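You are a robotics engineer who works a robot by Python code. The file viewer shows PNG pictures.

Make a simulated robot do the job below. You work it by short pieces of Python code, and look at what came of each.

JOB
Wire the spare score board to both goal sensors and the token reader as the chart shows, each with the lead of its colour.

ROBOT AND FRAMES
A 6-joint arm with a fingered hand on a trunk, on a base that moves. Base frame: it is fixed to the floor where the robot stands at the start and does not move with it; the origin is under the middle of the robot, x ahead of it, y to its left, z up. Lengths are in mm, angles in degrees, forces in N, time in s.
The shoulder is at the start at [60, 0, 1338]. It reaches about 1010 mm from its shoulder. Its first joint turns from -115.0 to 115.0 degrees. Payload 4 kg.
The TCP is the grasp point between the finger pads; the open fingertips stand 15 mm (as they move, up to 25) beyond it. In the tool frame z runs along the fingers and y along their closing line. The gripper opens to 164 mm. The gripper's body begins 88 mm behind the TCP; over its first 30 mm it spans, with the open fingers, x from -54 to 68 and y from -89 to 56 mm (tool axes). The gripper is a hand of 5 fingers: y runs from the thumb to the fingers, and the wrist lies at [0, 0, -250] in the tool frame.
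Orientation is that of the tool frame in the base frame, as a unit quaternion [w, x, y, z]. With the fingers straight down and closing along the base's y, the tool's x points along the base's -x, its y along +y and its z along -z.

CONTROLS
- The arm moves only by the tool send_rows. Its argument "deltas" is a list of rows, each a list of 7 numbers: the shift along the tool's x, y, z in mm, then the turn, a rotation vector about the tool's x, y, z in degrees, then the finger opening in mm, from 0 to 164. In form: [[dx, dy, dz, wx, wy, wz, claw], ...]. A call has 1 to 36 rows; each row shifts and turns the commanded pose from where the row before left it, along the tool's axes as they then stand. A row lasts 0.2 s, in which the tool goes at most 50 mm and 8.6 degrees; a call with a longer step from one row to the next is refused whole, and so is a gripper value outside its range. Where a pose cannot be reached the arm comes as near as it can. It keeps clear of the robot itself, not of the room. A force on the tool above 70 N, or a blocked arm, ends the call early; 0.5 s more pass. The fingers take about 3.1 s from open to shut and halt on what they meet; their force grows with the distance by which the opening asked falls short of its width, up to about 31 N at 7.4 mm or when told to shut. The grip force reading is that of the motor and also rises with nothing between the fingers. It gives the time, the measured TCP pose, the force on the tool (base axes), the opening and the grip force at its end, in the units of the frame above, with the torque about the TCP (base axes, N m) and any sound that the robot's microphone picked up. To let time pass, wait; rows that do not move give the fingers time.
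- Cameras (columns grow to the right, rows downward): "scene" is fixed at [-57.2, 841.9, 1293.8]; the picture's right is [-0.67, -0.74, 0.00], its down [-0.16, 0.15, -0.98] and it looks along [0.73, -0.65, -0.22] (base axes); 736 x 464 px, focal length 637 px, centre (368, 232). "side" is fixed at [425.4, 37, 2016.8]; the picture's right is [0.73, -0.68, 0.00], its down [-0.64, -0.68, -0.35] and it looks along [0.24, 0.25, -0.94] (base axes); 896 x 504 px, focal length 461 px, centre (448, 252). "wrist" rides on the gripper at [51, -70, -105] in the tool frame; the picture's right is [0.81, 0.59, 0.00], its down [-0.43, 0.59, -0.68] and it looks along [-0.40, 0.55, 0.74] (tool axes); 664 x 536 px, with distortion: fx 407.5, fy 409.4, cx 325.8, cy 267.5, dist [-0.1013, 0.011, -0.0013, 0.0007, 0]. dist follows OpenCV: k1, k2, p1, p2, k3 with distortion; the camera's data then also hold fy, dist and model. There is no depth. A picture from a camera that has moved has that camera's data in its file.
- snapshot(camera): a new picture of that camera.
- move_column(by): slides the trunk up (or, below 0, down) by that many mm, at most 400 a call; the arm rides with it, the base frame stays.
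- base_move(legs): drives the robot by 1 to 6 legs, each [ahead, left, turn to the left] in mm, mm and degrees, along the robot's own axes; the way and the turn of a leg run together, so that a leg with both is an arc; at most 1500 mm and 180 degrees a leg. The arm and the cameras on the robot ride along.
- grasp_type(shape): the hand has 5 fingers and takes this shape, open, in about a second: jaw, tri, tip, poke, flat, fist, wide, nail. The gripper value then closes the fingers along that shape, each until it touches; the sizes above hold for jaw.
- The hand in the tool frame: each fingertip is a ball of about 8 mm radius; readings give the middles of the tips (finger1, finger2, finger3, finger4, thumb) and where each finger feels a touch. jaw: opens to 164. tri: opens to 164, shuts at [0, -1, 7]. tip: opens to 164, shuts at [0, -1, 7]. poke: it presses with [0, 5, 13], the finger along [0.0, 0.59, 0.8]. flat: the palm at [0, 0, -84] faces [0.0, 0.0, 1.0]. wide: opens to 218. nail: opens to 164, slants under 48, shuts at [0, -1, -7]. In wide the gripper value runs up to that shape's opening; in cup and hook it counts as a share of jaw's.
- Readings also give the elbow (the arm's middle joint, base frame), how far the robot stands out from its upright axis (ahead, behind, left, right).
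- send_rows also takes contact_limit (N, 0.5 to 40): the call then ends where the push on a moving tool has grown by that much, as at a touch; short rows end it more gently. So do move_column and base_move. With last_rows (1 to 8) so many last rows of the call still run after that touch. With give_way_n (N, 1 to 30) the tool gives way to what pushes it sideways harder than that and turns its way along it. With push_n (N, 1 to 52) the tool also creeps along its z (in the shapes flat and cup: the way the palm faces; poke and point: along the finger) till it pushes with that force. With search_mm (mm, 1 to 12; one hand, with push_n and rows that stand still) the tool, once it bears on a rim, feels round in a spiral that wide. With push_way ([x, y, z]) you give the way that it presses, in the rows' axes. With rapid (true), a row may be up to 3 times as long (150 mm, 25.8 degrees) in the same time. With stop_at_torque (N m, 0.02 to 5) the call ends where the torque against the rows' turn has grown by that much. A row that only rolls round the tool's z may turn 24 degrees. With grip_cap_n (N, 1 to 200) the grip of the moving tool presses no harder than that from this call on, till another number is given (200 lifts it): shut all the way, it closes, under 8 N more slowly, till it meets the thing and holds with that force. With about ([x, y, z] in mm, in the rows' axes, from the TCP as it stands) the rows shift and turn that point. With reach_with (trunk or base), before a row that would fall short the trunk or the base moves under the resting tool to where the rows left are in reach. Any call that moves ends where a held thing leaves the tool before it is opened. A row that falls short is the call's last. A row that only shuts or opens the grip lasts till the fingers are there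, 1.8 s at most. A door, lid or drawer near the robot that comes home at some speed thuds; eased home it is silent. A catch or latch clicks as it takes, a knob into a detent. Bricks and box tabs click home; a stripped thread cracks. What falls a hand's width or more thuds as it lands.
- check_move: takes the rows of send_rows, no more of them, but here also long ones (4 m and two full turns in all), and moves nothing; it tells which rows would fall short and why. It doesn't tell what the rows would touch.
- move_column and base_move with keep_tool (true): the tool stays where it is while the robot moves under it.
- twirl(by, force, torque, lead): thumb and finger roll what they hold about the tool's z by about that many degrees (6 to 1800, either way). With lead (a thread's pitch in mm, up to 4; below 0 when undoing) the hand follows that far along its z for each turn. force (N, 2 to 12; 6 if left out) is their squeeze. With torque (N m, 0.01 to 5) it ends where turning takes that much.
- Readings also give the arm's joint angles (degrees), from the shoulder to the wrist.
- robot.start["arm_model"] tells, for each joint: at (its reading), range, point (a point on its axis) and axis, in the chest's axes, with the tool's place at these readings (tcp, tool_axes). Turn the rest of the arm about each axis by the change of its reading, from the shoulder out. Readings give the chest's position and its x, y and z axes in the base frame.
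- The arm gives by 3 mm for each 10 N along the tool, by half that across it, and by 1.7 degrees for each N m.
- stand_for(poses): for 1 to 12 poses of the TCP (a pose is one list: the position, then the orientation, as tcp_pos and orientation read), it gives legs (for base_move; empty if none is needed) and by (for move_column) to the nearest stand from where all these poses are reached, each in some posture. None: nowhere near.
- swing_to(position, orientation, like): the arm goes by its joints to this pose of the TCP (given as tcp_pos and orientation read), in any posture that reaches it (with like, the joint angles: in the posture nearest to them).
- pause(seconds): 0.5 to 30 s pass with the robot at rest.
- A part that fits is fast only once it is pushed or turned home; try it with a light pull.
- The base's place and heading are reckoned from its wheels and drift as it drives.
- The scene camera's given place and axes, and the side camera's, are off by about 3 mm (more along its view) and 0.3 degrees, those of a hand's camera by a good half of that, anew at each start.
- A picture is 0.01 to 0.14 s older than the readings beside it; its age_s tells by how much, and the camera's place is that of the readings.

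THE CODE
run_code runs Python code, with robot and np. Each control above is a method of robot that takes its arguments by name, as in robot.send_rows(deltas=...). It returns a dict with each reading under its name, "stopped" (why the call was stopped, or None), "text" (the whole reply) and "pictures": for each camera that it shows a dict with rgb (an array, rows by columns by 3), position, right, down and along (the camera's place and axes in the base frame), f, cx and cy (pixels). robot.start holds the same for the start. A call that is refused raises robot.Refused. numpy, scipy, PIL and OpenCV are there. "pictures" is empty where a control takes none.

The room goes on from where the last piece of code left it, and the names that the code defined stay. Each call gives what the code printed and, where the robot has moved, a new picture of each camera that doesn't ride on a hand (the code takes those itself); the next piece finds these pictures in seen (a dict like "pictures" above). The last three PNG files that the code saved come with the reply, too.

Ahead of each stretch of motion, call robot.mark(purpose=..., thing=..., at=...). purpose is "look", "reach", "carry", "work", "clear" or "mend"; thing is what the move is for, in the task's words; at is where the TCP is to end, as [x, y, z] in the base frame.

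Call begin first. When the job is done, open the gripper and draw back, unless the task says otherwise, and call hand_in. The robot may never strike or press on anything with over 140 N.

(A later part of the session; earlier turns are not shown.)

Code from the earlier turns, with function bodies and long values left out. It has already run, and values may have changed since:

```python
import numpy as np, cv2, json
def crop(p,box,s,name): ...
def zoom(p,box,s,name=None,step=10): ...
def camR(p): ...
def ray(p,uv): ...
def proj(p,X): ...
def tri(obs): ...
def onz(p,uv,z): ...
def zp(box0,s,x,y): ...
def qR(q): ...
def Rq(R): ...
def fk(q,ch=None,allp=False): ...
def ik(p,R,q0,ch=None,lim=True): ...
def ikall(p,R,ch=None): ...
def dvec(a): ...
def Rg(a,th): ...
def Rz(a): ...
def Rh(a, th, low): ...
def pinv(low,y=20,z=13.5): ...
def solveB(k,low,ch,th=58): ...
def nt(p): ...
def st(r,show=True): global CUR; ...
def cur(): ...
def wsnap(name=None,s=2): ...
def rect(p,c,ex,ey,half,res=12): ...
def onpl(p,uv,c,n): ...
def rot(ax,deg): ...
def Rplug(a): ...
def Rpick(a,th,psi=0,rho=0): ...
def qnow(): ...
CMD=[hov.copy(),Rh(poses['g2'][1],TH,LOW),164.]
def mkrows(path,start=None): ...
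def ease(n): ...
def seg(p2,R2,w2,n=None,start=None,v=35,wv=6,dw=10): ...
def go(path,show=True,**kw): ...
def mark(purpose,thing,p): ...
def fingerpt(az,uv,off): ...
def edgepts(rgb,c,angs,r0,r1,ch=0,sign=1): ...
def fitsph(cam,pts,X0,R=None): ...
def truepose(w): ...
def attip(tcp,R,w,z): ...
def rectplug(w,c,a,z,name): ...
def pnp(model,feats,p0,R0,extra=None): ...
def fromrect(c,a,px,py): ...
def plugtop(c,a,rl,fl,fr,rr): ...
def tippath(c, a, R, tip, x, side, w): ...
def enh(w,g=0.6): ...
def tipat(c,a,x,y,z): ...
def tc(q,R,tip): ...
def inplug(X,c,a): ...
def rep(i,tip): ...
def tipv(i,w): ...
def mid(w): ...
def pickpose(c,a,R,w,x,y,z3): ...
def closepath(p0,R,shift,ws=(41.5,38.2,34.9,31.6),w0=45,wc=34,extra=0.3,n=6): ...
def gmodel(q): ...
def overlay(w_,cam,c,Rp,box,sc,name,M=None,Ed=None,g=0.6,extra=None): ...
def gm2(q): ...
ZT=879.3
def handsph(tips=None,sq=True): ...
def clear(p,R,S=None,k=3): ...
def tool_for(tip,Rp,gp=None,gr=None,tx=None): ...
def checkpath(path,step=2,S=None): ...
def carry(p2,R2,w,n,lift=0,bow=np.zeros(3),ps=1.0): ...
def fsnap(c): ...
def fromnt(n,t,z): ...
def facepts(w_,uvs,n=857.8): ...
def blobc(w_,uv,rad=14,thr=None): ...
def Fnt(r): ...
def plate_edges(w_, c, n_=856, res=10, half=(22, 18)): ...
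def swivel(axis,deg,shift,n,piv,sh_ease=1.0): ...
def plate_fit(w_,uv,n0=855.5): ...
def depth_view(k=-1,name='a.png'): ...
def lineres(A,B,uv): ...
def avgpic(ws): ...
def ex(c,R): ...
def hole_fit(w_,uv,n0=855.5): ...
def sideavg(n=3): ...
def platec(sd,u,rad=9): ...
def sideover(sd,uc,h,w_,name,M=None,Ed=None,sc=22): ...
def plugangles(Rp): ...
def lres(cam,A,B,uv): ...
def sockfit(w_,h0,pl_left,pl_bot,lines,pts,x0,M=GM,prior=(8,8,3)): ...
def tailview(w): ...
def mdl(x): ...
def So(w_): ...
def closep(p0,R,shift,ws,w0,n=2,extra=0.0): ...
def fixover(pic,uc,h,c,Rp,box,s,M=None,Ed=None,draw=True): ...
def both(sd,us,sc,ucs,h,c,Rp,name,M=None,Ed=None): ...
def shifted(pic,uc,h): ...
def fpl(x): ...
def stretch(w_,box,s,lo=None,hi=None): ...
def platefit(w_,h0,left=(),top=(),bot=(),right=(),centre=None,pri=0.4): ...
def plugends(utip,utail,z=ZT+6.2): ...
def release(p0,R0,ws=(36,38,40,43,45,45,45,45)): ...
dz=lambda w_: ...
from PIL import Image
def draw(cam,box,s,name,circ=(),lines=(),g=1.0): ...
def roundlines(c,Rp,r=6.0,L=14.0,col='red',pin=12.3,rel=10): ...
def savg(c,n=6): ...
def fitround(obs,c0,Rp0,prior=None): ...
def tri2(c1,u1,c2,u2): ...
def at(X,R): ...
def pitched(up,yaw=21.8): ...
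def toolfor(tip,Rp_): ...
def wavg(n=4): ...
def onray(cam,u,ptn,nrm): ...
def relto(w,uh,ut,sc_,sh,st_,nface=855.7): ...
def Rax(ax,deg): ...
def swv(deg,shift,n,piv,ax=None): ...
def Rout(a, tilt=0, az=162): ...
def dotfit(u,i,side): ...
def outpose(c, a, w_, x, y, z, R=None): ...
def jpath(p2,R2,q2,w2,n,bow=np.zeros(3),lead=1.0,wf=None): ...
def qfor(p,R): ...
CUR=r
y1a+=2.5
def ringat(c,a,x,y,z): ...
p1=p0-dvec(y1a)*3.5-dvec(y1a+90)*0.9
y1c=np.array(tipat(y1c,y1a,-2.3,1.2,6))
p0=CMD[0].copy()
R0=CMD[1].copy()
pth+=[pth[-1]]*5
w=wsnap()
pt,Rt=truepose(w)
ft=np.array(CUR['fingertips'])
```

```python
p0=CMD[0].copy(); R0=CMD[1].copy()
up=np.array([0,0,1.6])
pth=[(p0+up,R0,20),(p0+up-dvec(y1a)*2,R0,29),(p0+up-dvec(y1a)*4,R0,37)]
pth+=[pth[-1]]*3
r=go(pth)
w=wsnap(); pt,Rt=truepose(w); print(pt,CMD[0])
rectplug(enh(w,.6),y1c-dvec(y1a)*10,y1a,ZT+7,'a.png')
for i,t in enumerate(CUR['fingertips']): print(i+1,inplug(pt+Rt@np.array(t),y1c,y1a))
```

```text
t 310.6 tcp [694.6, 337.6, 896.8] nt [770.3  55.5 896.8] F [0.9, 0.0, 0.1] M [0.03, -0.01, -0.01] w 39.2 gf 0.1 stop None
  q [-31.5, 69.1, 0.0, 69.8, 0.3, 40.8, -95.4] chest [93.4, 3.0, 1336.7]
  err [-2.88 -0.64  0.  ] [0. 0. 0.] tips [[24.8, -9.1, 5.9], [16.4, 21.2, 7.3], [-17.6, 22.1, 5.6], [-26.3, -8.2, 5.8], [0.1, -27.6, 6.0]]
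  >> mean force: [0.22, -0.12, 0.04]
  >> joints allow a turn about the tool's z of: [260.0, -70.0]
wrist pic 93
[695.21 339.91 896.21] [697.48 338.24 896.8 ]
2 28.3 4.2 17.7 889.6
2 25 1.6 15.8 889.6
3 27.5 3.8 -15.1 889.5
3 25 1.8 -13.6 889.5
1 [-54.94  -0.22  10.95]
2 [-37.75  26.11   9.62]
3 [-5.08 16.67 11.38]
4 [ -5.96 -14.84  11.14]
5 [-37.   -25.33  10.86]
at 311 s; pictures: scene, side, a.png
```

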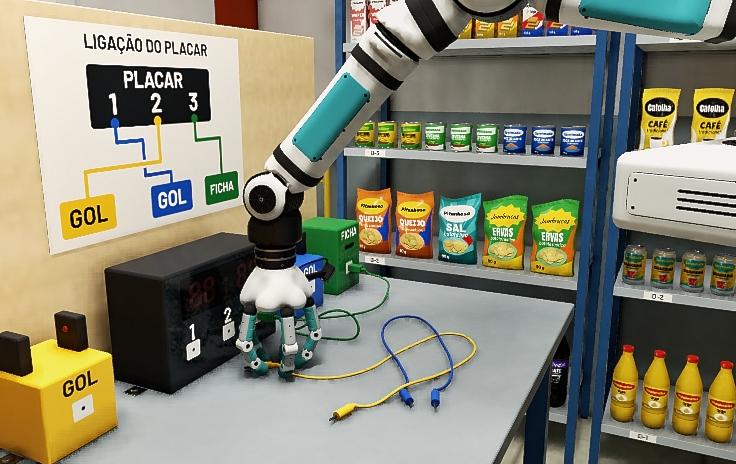

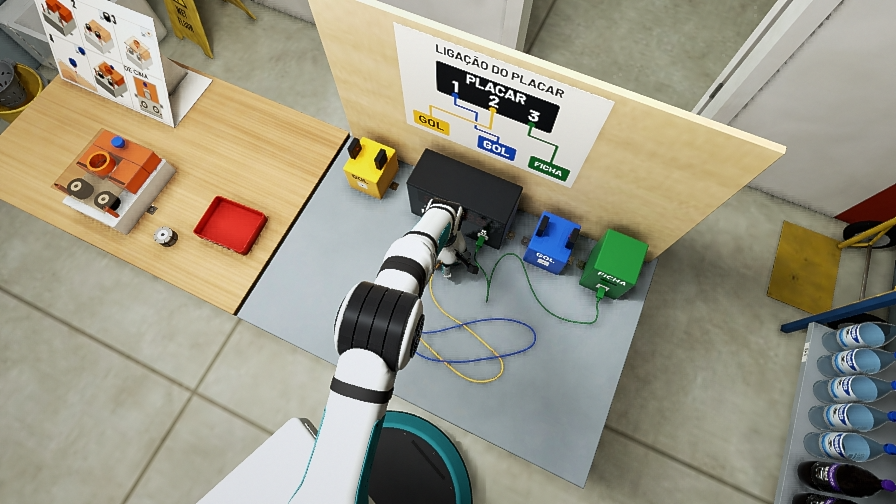

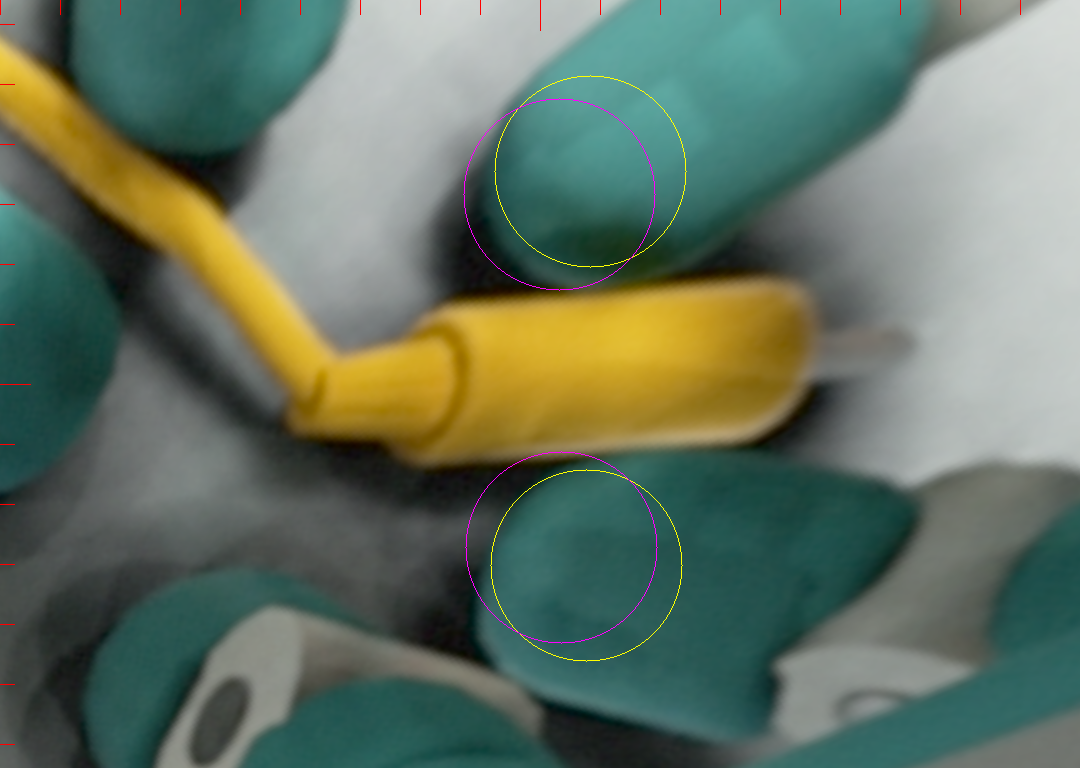

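```python
CMD[0]=(pt+cur()[0])/2+np.array([0,0,0.3])
y1c=np.array(tipat(y1c,y1a,-6.0,0.8,6))+(CMD[0]-pt)*np.array([1,1,0]); y1a+=3
p1,R1=outpose(y1c,y1a,30,-10.3,0,10,R=Rout(y1a-12)); p1[2]=CMD[0][2]
mark('mend','dropped yellow lead plug',p1)
pth=seg(p1,R1,37,n=4)
pth+=[(p1-np.array([0,0,z]),R1,w_) for z,w_ in ((1.0,37),(1.7,37),(1.9,33.7),(1.9,30.4),(1.9,27.1),(1.9,23.8),(1.9,20.5))]
pth+=[pth[-1]]*4
r=go(pth,grip_cap_n=8)
w=wsnap(); pt,Rt=truepose(w); print(pt,CMD[0])
rectplug(enh(w,.6),y1c-dvec(y1a)*10,y1a,ZT+7,'a.png')
for i,t in enumerate(CUR['fingertips']): print(i+1,inplug(pt+Rt@np.array(t),y1c,y1a))
ft=np.array(CUR['fingertips']); print('d34',np.linalg.norm(ft[2]-ft[3]))
zoom(enh(savg('scene'),.5),(225,340,315,390),12,'b.png',step=2)
```

```text
t 314.9 tcp [690.2, 332.7, 896.8] nt [764.39  52.59 896.8 ] F [-1.9, -0.9, 5.2] M [0.03, -0.02, -0.01] w 19.8 gf 0.1 stop None
  q [-31.4, 68.2, 0.0, 71.8, 0.4, 39.5, -86.1] chest [92.7, 2.4, 1336.8]
  err [ 0.66 -2.38  1.9 ] [ 0.44 -0.36 -0.21] tips [[17.8, -5.3, 5.7], [10.9, 15.8, 8.0], [-10.8, 15.7, 7.8], [-19.3, -6.1, 9.0], [0.2, -17.6, 6.5]]
  >> mean force: [-0.25, -0.32, 2.36]
  >> touch: [-, [13.2, 12.2, 17.2], [-12.6, 12.2, 15.2], [-17.6, -3.9, 13.0], -]
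  >> joints allow a turn about the tool's z of: [250.0, -80.0]
wrist pic 94
[689.62 333.64 895.59] [689.54 335.08 894.9 ]
2 19.1 -2.2 10.7 889.0
2 25 3.2 13.2 889.0
3 20.2 -6.1 -12.0 889.0
3 25 -2.9 -15.6 889.0
1 [-47.7    7.36  10.48]
2 [-31.14  22.16   8.28]
3 [-12.41  11.2    8.6 ]
4 [-15.98 -11.93   7.38]
5 [-38.63 -12.1    9.74]
d34 23.429255216502295
at 316 s; pictures: scene, side, a.png, b.png
```

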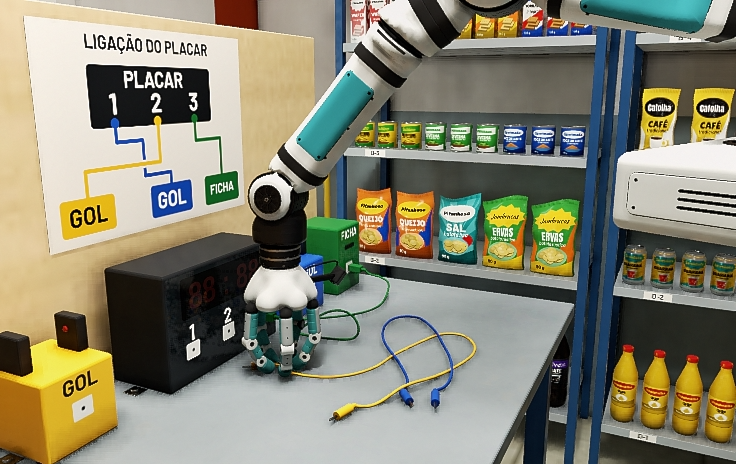

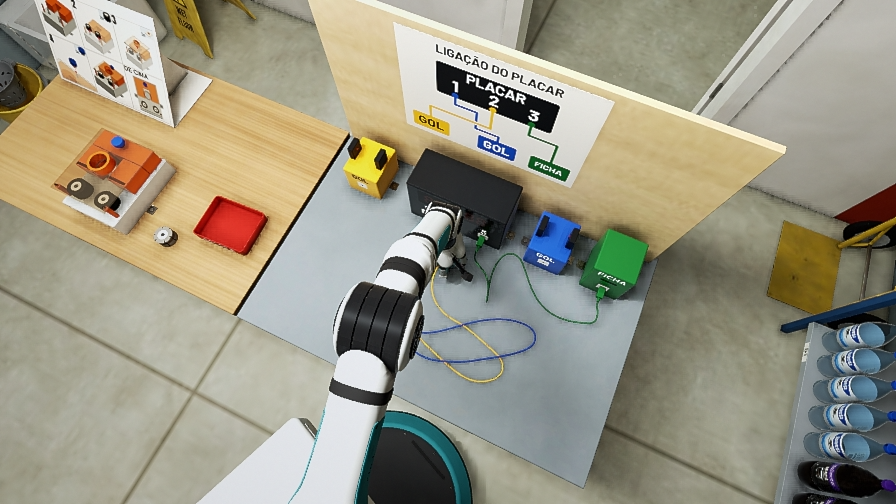

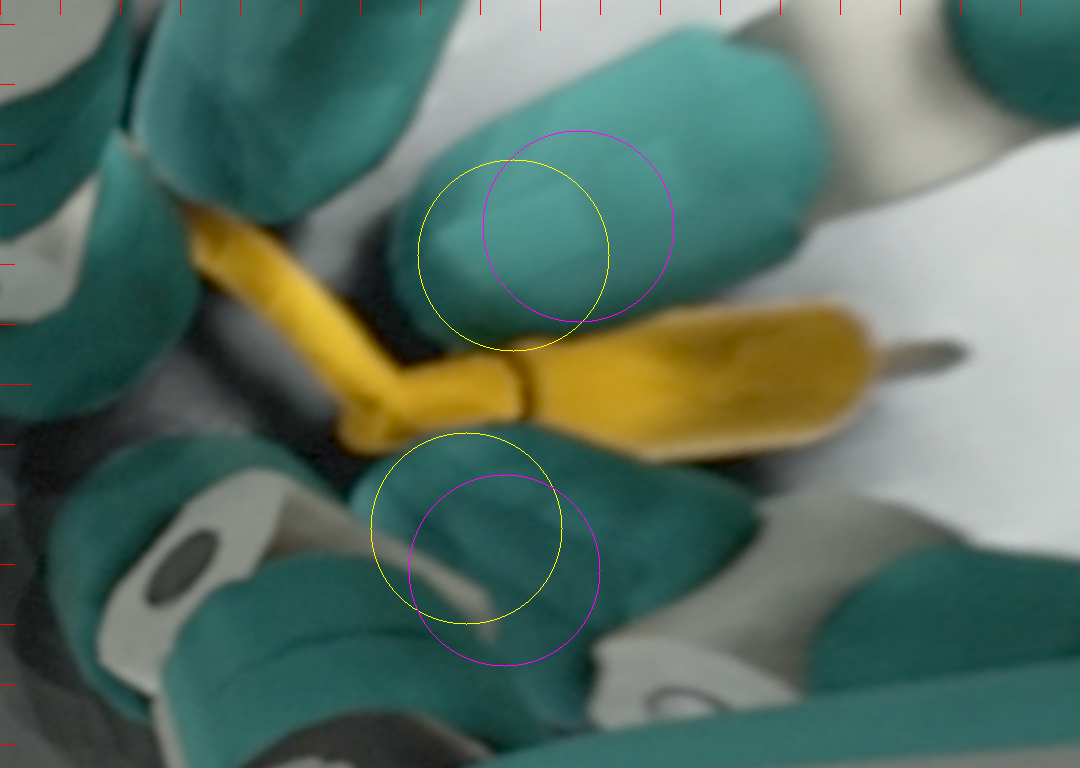

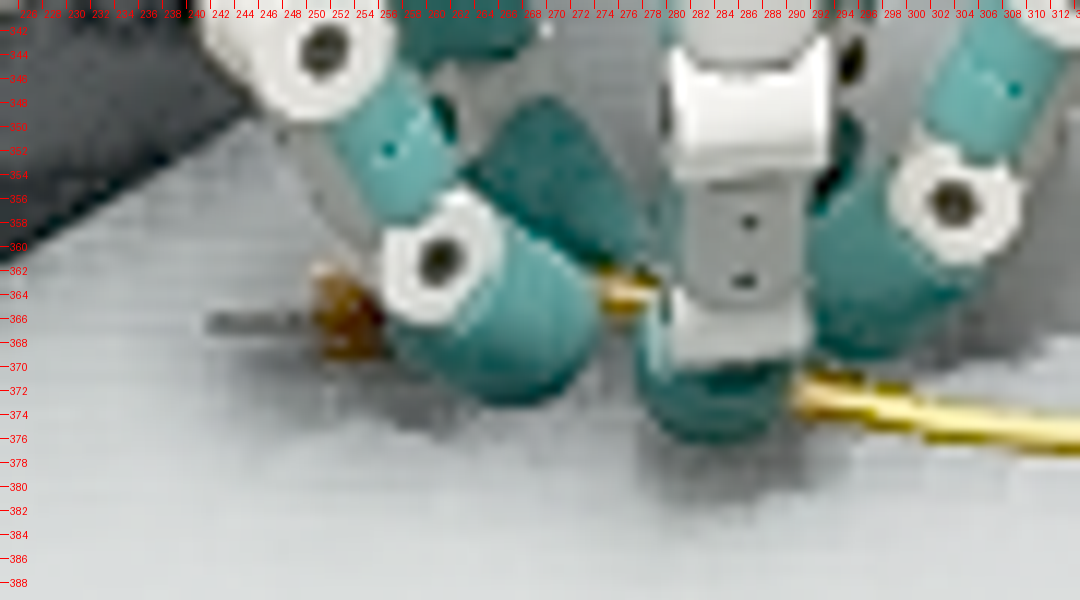

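```python
p0=CMD[0].copy(); R0=CMD[1].copy(); f=dvec(y1a+2)
up=np.array([0,0,1.0])
p1=p0+f*4.7
pth=[(p0+up,R0,31),(p0+up+f*1.5,R0,31),(p1+up,R0,31),(p1+up*.3,R0,27.1),(p1+up*.2,R0,23.8),(p1+up*.2,R0,20.5),(p1+up*.2,R0,17.2)]
pth+=[pth[-1]]*4
r=go(pth,grip_cap_n=8)
w=wsnap(); pt,Rt=truepose(w); print(pt,CMD[0])
rectplug(enh(w,.6),y1c-dvec(y1a)*10,y1a,ZT+7,'a.png')
for i,t in enumerate(CUR['fingertips']): print(i+1,inplug(pt+Rt@np.array(t),y1c,y1a))
ft=np.array(CUR['fingertips']); print('d34',np.linalg.norm(ft[2]-ft[3]))
zoom(enh(savg('scene'),.5),(225,340,315,390),12,'b.png',step=2)
```

```text
t 321.1 tcp [694.4, 339.1, 897.4] nt [770.67  56.97 897.4 ] F [-1.1, 0.2, 5.4] M [0.03, 0.01, 0.01] w 16.6 gf 0.1 stop None
  q [-31.6, 68.8, 0.0, 70.5, 0.4, 40.2, -85.9] chest [92.8, 2.7, 1336.7]
  err [ 2.47 -0.03  2.3 ] [ 0.44 -0.36 -0.21] tips [[15.7, -4.8, 6.8], [9.2, 13.9, 7.3], [-10.3, 15.3, 7.3], [-17.2, -5.6, 6.6], [-0.5, -17.1, 7.0]]
  >> mean force: [-0.37, -0.67, 3.21]
  >> touch: [-, [11.7, 10.7, 16.5], [-14.6, 12.1, 10.8], [-14.9, -4.5, 13.5], -]
  >> joints allow a turn about the tool's z of: [250.0, -80.0]
wrist pic 95
[693.07 338.44 894.91] [691.93 339.13 895.1 ]
2 18.4 3.1 10.1 888.3
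2 25 9.1 12.8 888.4
3 18.1 -1.7 -10.8 888.3
3 25 2.9 -15.9 888.3
1 [-39.72   6.43   8.7 ]
2 [-24.7   19.33   8.3 ]
3 [-7.14 10.74  8.41]
4 [-11.68 -10.79   9.09]
5 [-31.89 -12.34   8.56]
d34 22.02067210600076
at 321 s; pictures: scene, side, a.png, b.png
```

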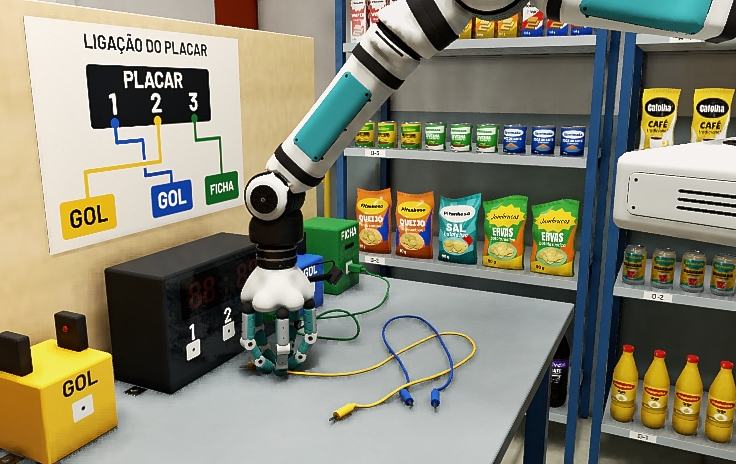

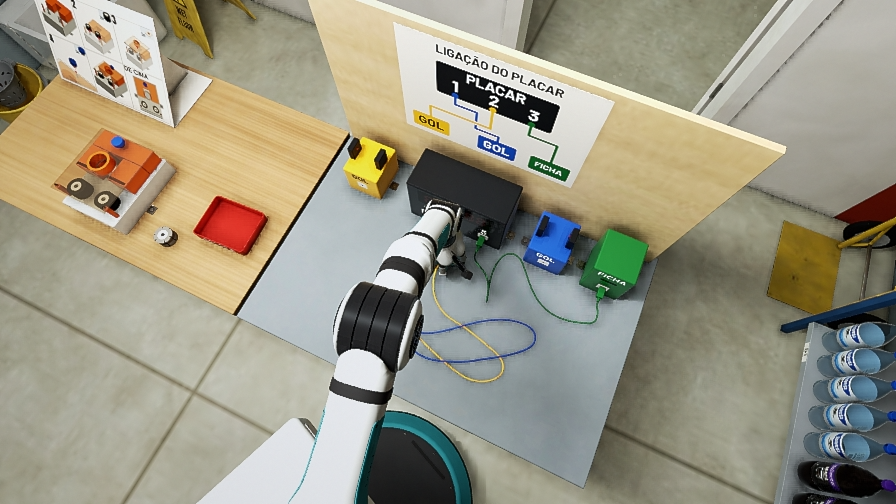

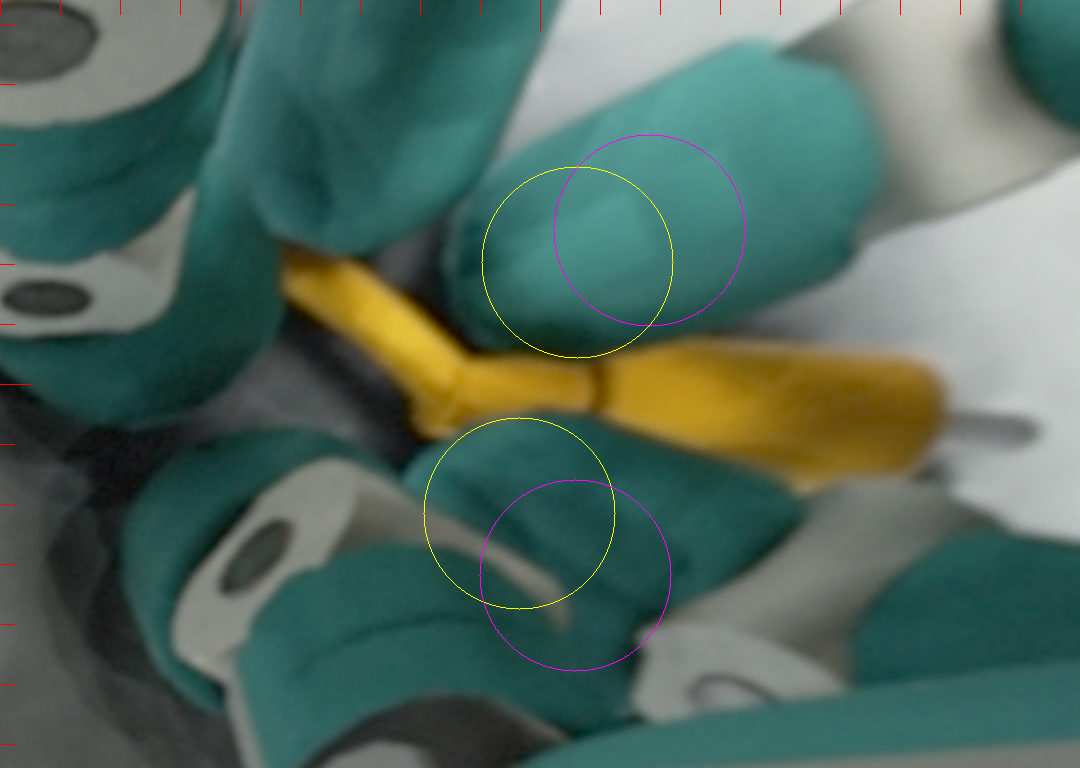

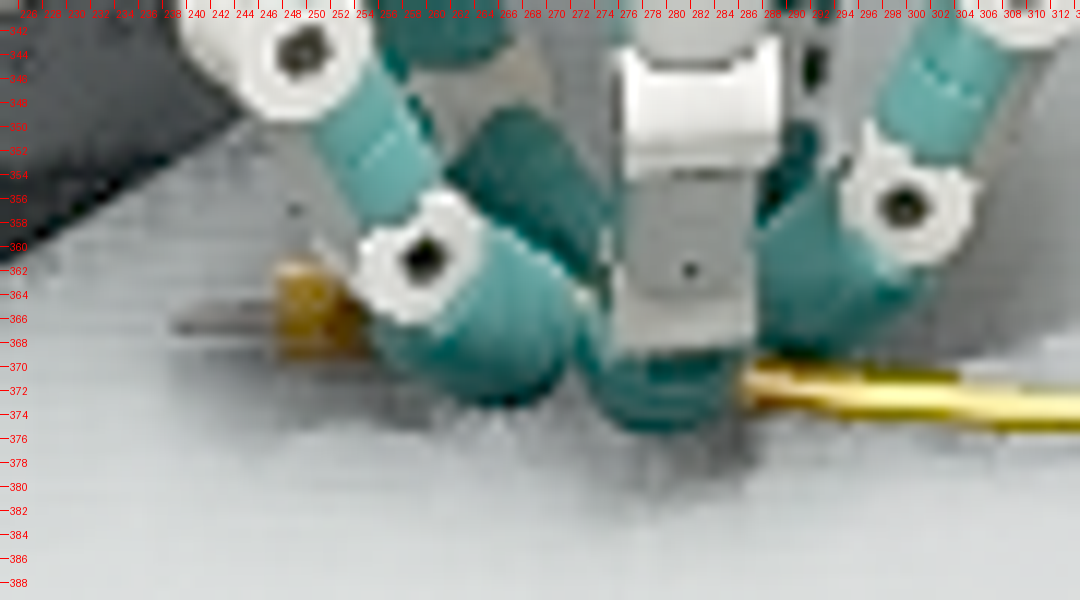

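```python
p0=CMD[0].copy(); R0=CMD[1].copy()
U=np.array([0,0,1.])
pth=[(p0+U*0.5,R0,13.9),(p0+U*2,R0,13.9),(p0+U*5,R0,13.9),(p0+U*9,R0,13.9),(p0+U*12,R0,13.9),(p0+U*13,R0,13.9),(p0+U*13,R0,13.9)]
mark('mend','dropped yellow lead plug',pth[-1][0])
r=go(pth,grip_cap_n=8)
w=wsnap(); pt,Rt=truepose(w); print(pt,CMD[0])
zoom(enh(wavg(3),.55),(215,170,405,370),5,'a.png',step=10)
ft=np.array(CUR['fingertips']); print('d34',np.linalg.norm(ft[2]-ft[3]))
zoom(enh(savg('scene'),.5),(225,335,315,385),12,'b.png',step=2)
```

```text
t 322.6 tcp [693.3, 339.3, 907.0] nt [769.72  57.57 907.  ] F [-0.2, -0.8, 0.0] M [0.0, 0.02, 0.0] w 13.5 gf 0.1 stop None
  q [-31.6, 67.2, 0.0, 71.8, 0.3, 40.5, -85.9] chest [93.3, 2.9, 1336.7]
  err [ 1.37  0.17 -1.1 ] [ 0.44 -0.36 -0.21] tips [[14.2, -4.8, 7.8], [9.8, 13.0, 6.7], [-9.0, 11.9, 6.2], [-14.2, -5.7, 7.2], [0.5, -15.1, 7.2]]
  >> joints allow a turn about the tool's z of: [250.0, -80.0]
wrist pic 96
[692.24 338.42 907.39] [691.93 339.13 908.1 ]
d34 18.37933622305224
at 323 s; pictures: scene, side, a.png, b.png
```

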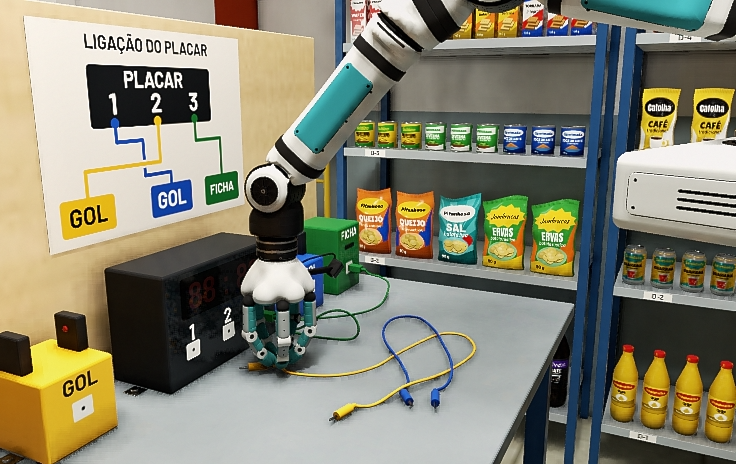

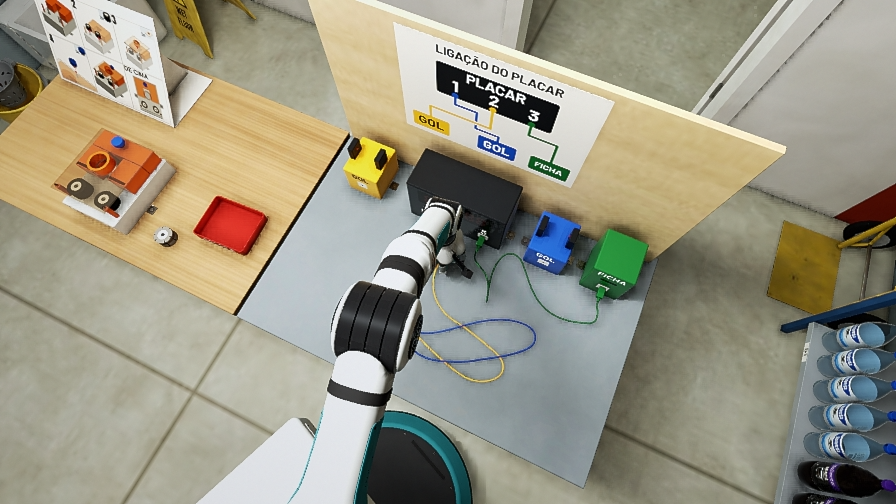

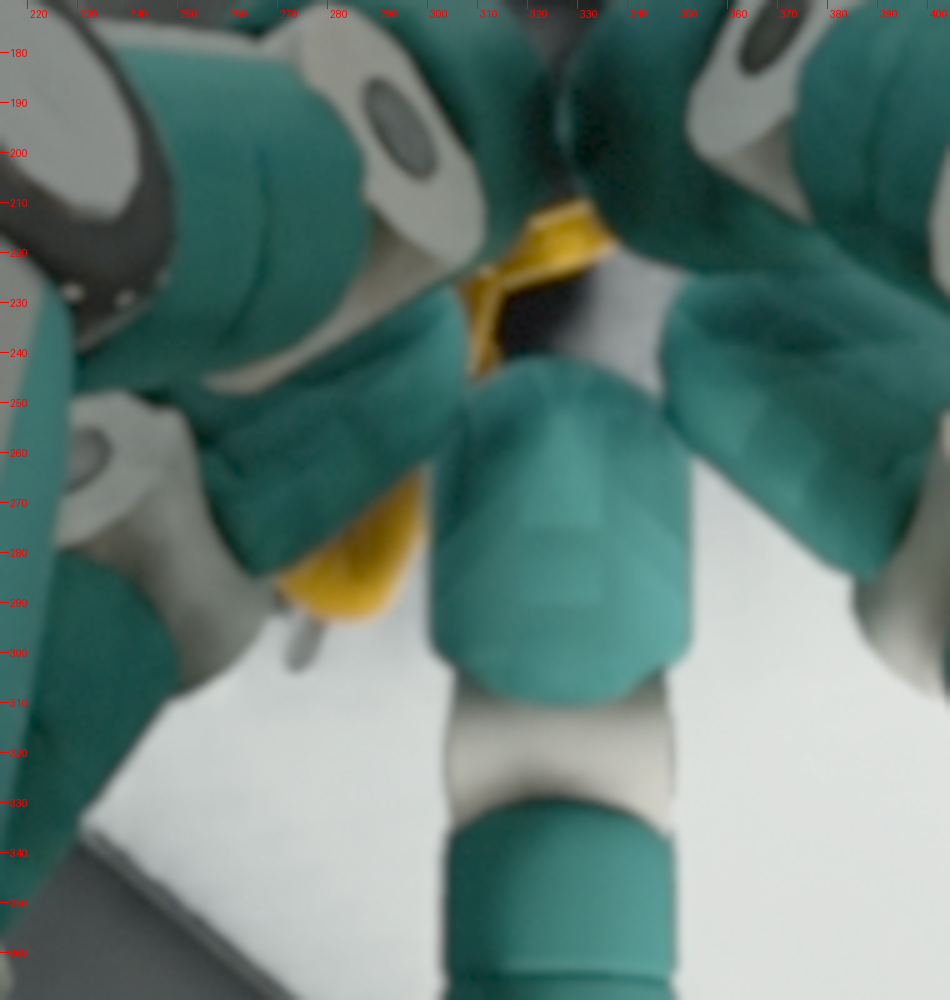

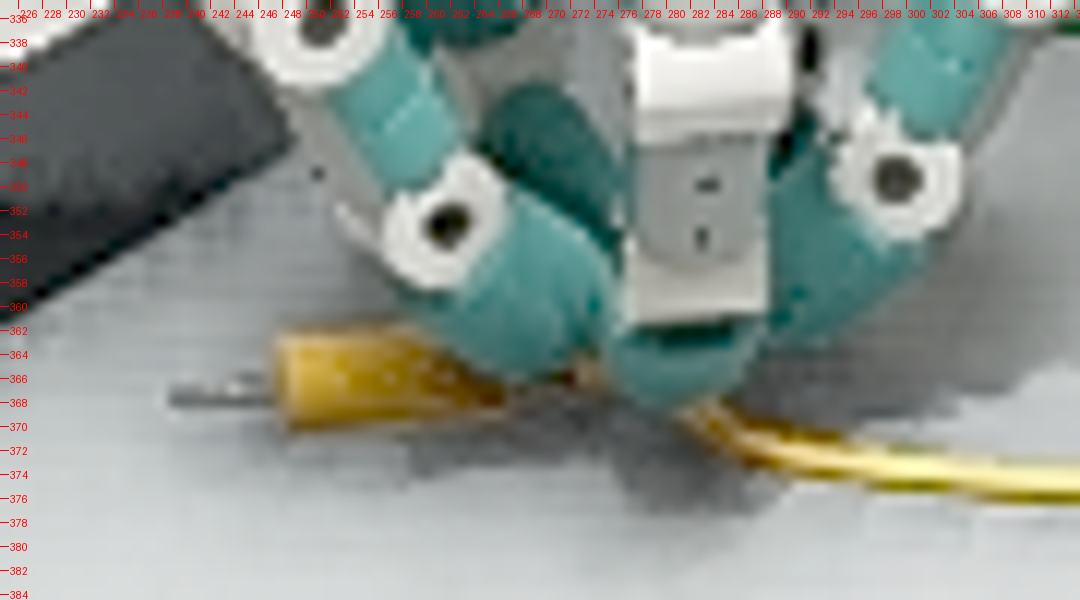

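```python
sca=savg('scene'); sda=savg('side')
S_=seen
zoom(enh(sca,.8),(240,255,420,375),6,'a.png',step=10)
zoom(enh(sda,.8),(440,215,620,335),6,'b.png',step=10)
rectplug(enh(w,.6),y1c-dvec(y1a)*10,y1a,ZT+7,'c.png')
```

```text
2 14.9 -0.5 9.4 900.8
2 25 8.7 13.5 900.9
3 15.3 -4.0 -8.0 900.8
3 25 2.5 -15.2 900.8
at 323 s; pictures: a.png, b.png, c.png
```

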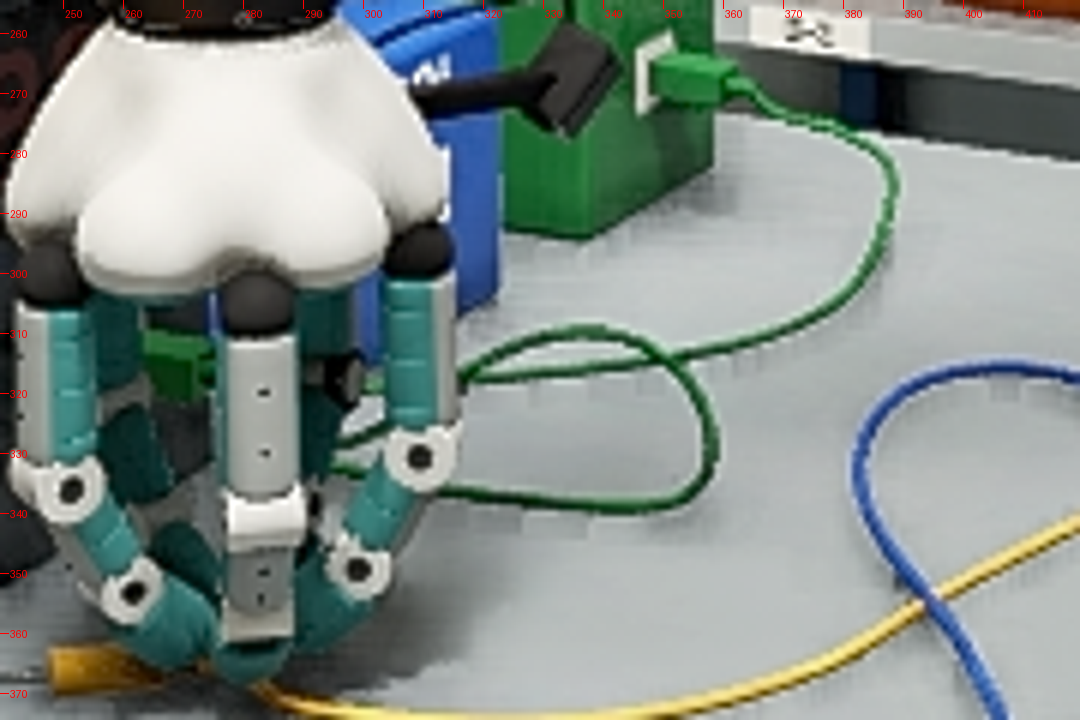

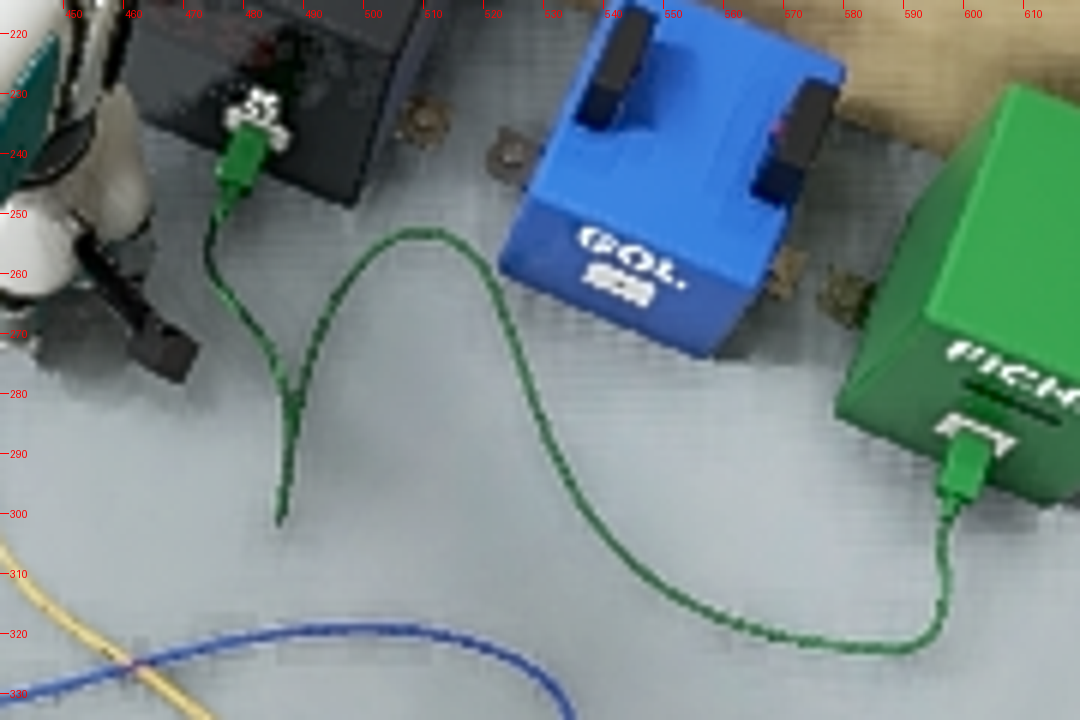

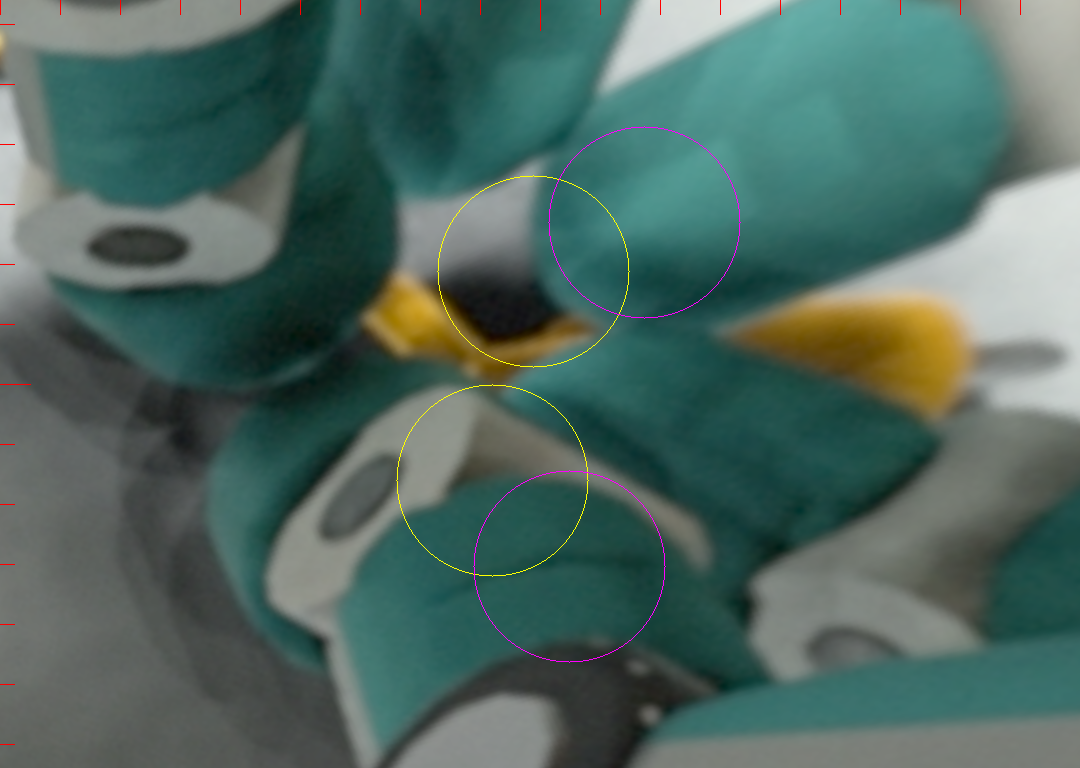

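```python
GL=[]
for us,ud in (((357.5,328),(486,301)),((337,309.5),(488,281)),((345,339),(487,295))):
    X,f=tri2(sca,np.array(us)-np.array([-4.4,-1.4]),sda,np.array(ud)); GL.append(X); print(nt(X),X[2]-ZT,f)
y1c=np.array(tipat(y1c,y1a,7.5,2.0,6)); y1a-=2
print('plug',nt(y1c),y1a)
CMD[0]=(pt+cur()[0])/2
R2=Rout(y1a,0,90); p2=fromnt(736,62,ZT+88)
for nm,az,r_ in (('f1',342,125),('f4',198,125),('f2',54,100),('f3',126,100),('th',270,100)):
    e=R2@np.array([np.cos(np.radians(az)),np.sin(np.radians(az)),0]); print(nm,nt(p2+e*r_),'at pick',nt(y1c-dvec(y1a)*24+e*117))
pth=carry(p2,R2,60,16,ps=1.0)
pth=[(p_+np.array([0,0,14*np.sin(np.pi*((k+1)/16)**.6)]),R_,min(w_,13.9+4*(k+1))) for k,(p_,R_,w_) in enumerate(pth)]
checkpath(pth,4,So(60))
```

```text
[708.89 -89.   902.48] 23.180765561551425 [ 1.06  0.29  0.12 -1.62]
[743.22 -76.38 934.24] 54.944543818852594 [-0.39 -0.12 -0.02  0.6 ]
[730.14 -84.38 880.81] 1.5069239203911593 [ 1.03  0.3   0.1  -1.61]
plug [794.99  74.54 885.3 ] 55.5
f1 [637.9  139.47 967.3 ] at pick [683.21 133.74 885.3 ]
f4 [769.83 -58.34 967.3 ] at pick [806.69 -51.41 885.3 ]
f2 [770.69 155.79 967.3 ] at pick [815.62 170.96 885.3 ]
f3 [835.92  57.99 967.3 ] at pick [891.93  56.53 885.3 ]
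th [652.8    6.52 967.3 ] at pick [677.69  -3.69 885.3 ]
max step 9.4 6.1
0 [768.  57. 917.] [-32.  66.  72.  -0.  42. -84.] 0.0 [(18.6, 'mj3', 'score'), (22.6, 'tip0', 'table')]
4 [762.  58. 935.] [-32.  63.  75.  -0.  42. -72.] 0.0 [(29.8, 'mj3', 'score'), (39.0, 'dj3', 'score')]
8 [749.  60. 954.] [-32.  59.  80.  -0.  41. -48.] 0.0 [(40.5, 'mj2', 'score'), (49.9, 'dj2', 'score')]
12 [739.  62. 966.] [-33.  57.  83.  -0.  40. -29.] 0.0 [(45.9, 'mj2', 'score'), (55.8, 'dj2', 'score')]
15 [736.  62. 967.] [-33.  56.  84.  -0.  40. -23.] 0.0 [(49.1, 'mj2', 'score'), (59.0, 'dj2', 'score')]
every row is in reach
fingertips at the last pose, as now bent (base frame): [[646.0, 334.0, 961.0], [661.0, 346.0, 961.0], [675.0, 335.0, 961.0], [669.0, 318.0, 961.0], [652.0, 318.0, 960.0]]
at 323 s; pictures: scene, side
```

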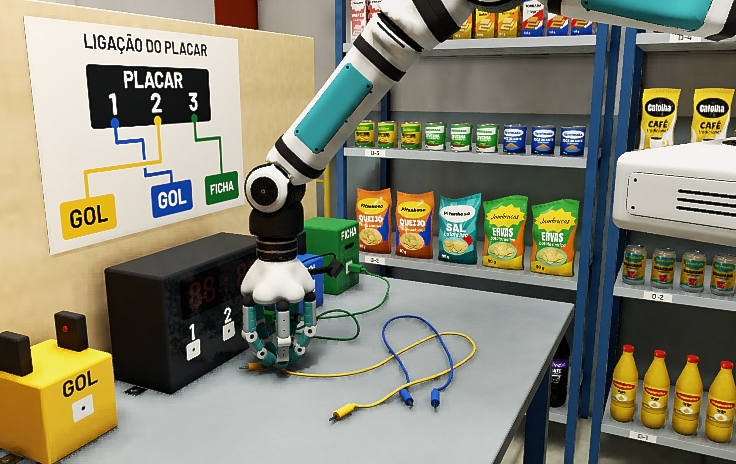

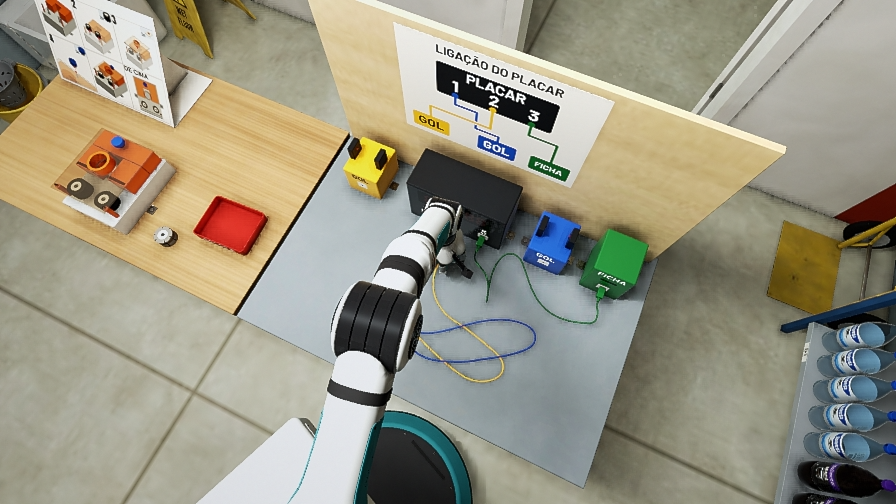

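```python
mark('mend','dropped yellow lead plug',p2)
r=go(pth)
r=robot.grasp_type(shape='tri'); CUR=r; CMD[2]=164; st(r)
print(r['text'][:900])
w=wsnap(); pt,Rt=truepose(w); print(pt,CMD[0])
Image.fromarray(enh(w,.8)['rgb']).save('b.png')
rectplug(enh(w,.7),y1c,y1a,ZT+7,'a.png')
```

```text
t 326.3 tcp [661.4, 331.3, 968.3] nt [737.13  61.98 968.3 ] F [0.4, 0.3, -1.0] M [0.03, 0.01, 0.01] w 59.4 gf 0.0 stop None
  q [-32.6, 55.8, 0.0, 84.1, 0.1, 39.5, -22.4] chest [93.1, 2.9, 1336.7]
  err [1.06 0.41 1.  ] [ 0.23 -0.43 -0.41] tips [[35.6, -11.1, 6.3], [21.9, 30.5, 6.4], [-22.5, 29.5, 6.7], [-35.9, -12.1, 6.3], [-0.6, -37.9, 6.9]]
  >> joints allow a turn about the tool's z of: [190.0, -150.0]
t 327.2 tcp [661.4, 331.3, 968.2] nt [737.13  61.98 968.2 ] F [0.9, 0.8, -0.8] M [0.02, -0.01, 0.0] w 154.1 gf 0.2 stop None
  q [-32.6, 55.8, 0.0, 84.1, 0.1, 39.6, -22.5] chest [93.1, 2.9, 1336.7]
clock: 327.2
tcp_pos: [661.4, 331.3, 968.2]
orientation: [0.002, 0.299, 0.954, 0.002]
ft_force: [0.9, 0.8, -0.8]
torque: [0.02, -0.01, 0.0]
width: 154.1
finger_force: 0.2
shape: tri
fingertips: [[103.9, -33.9, -4.4], [52.1, 72.2, 7.3], [-51.9, 71.4, 6.4], [-106.2, -35.2, -4.0], [0.6, -89.5, 6.8]]
joint angles: [-32.6, 55.8, 0.0, 84.1, 0.1, 39.6, -22.5]
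elbow: [416.4, 169.5, 1505.4]
trunk travel left (down, up): [-866.0, 124.0]
robot x, y, heading: [90.4, 4.5, -0.0]
stands out: [667.0, 317.0, 427.0, 308.0]
chest position: [93.1, 2.9, 1336.7]
chest axes: [[1.0, 0.0018, -0.0018], [-0.0018, 1.0, -0.0022], [0.0018, 0.0022, 1.0]]
wrist pic 97
[661.12 331.4  966.9 ] [660.34 330.89 967.3 ]
2 88.3 16.0 -30.4 960.7
2 25 -35.0 7.1 960.3
3 111.9 -90.4 -84.3 960.4
3 25 -63.0 -1.8 960.2
at 327 s; pictures: scene, side, b.png, a.png
```

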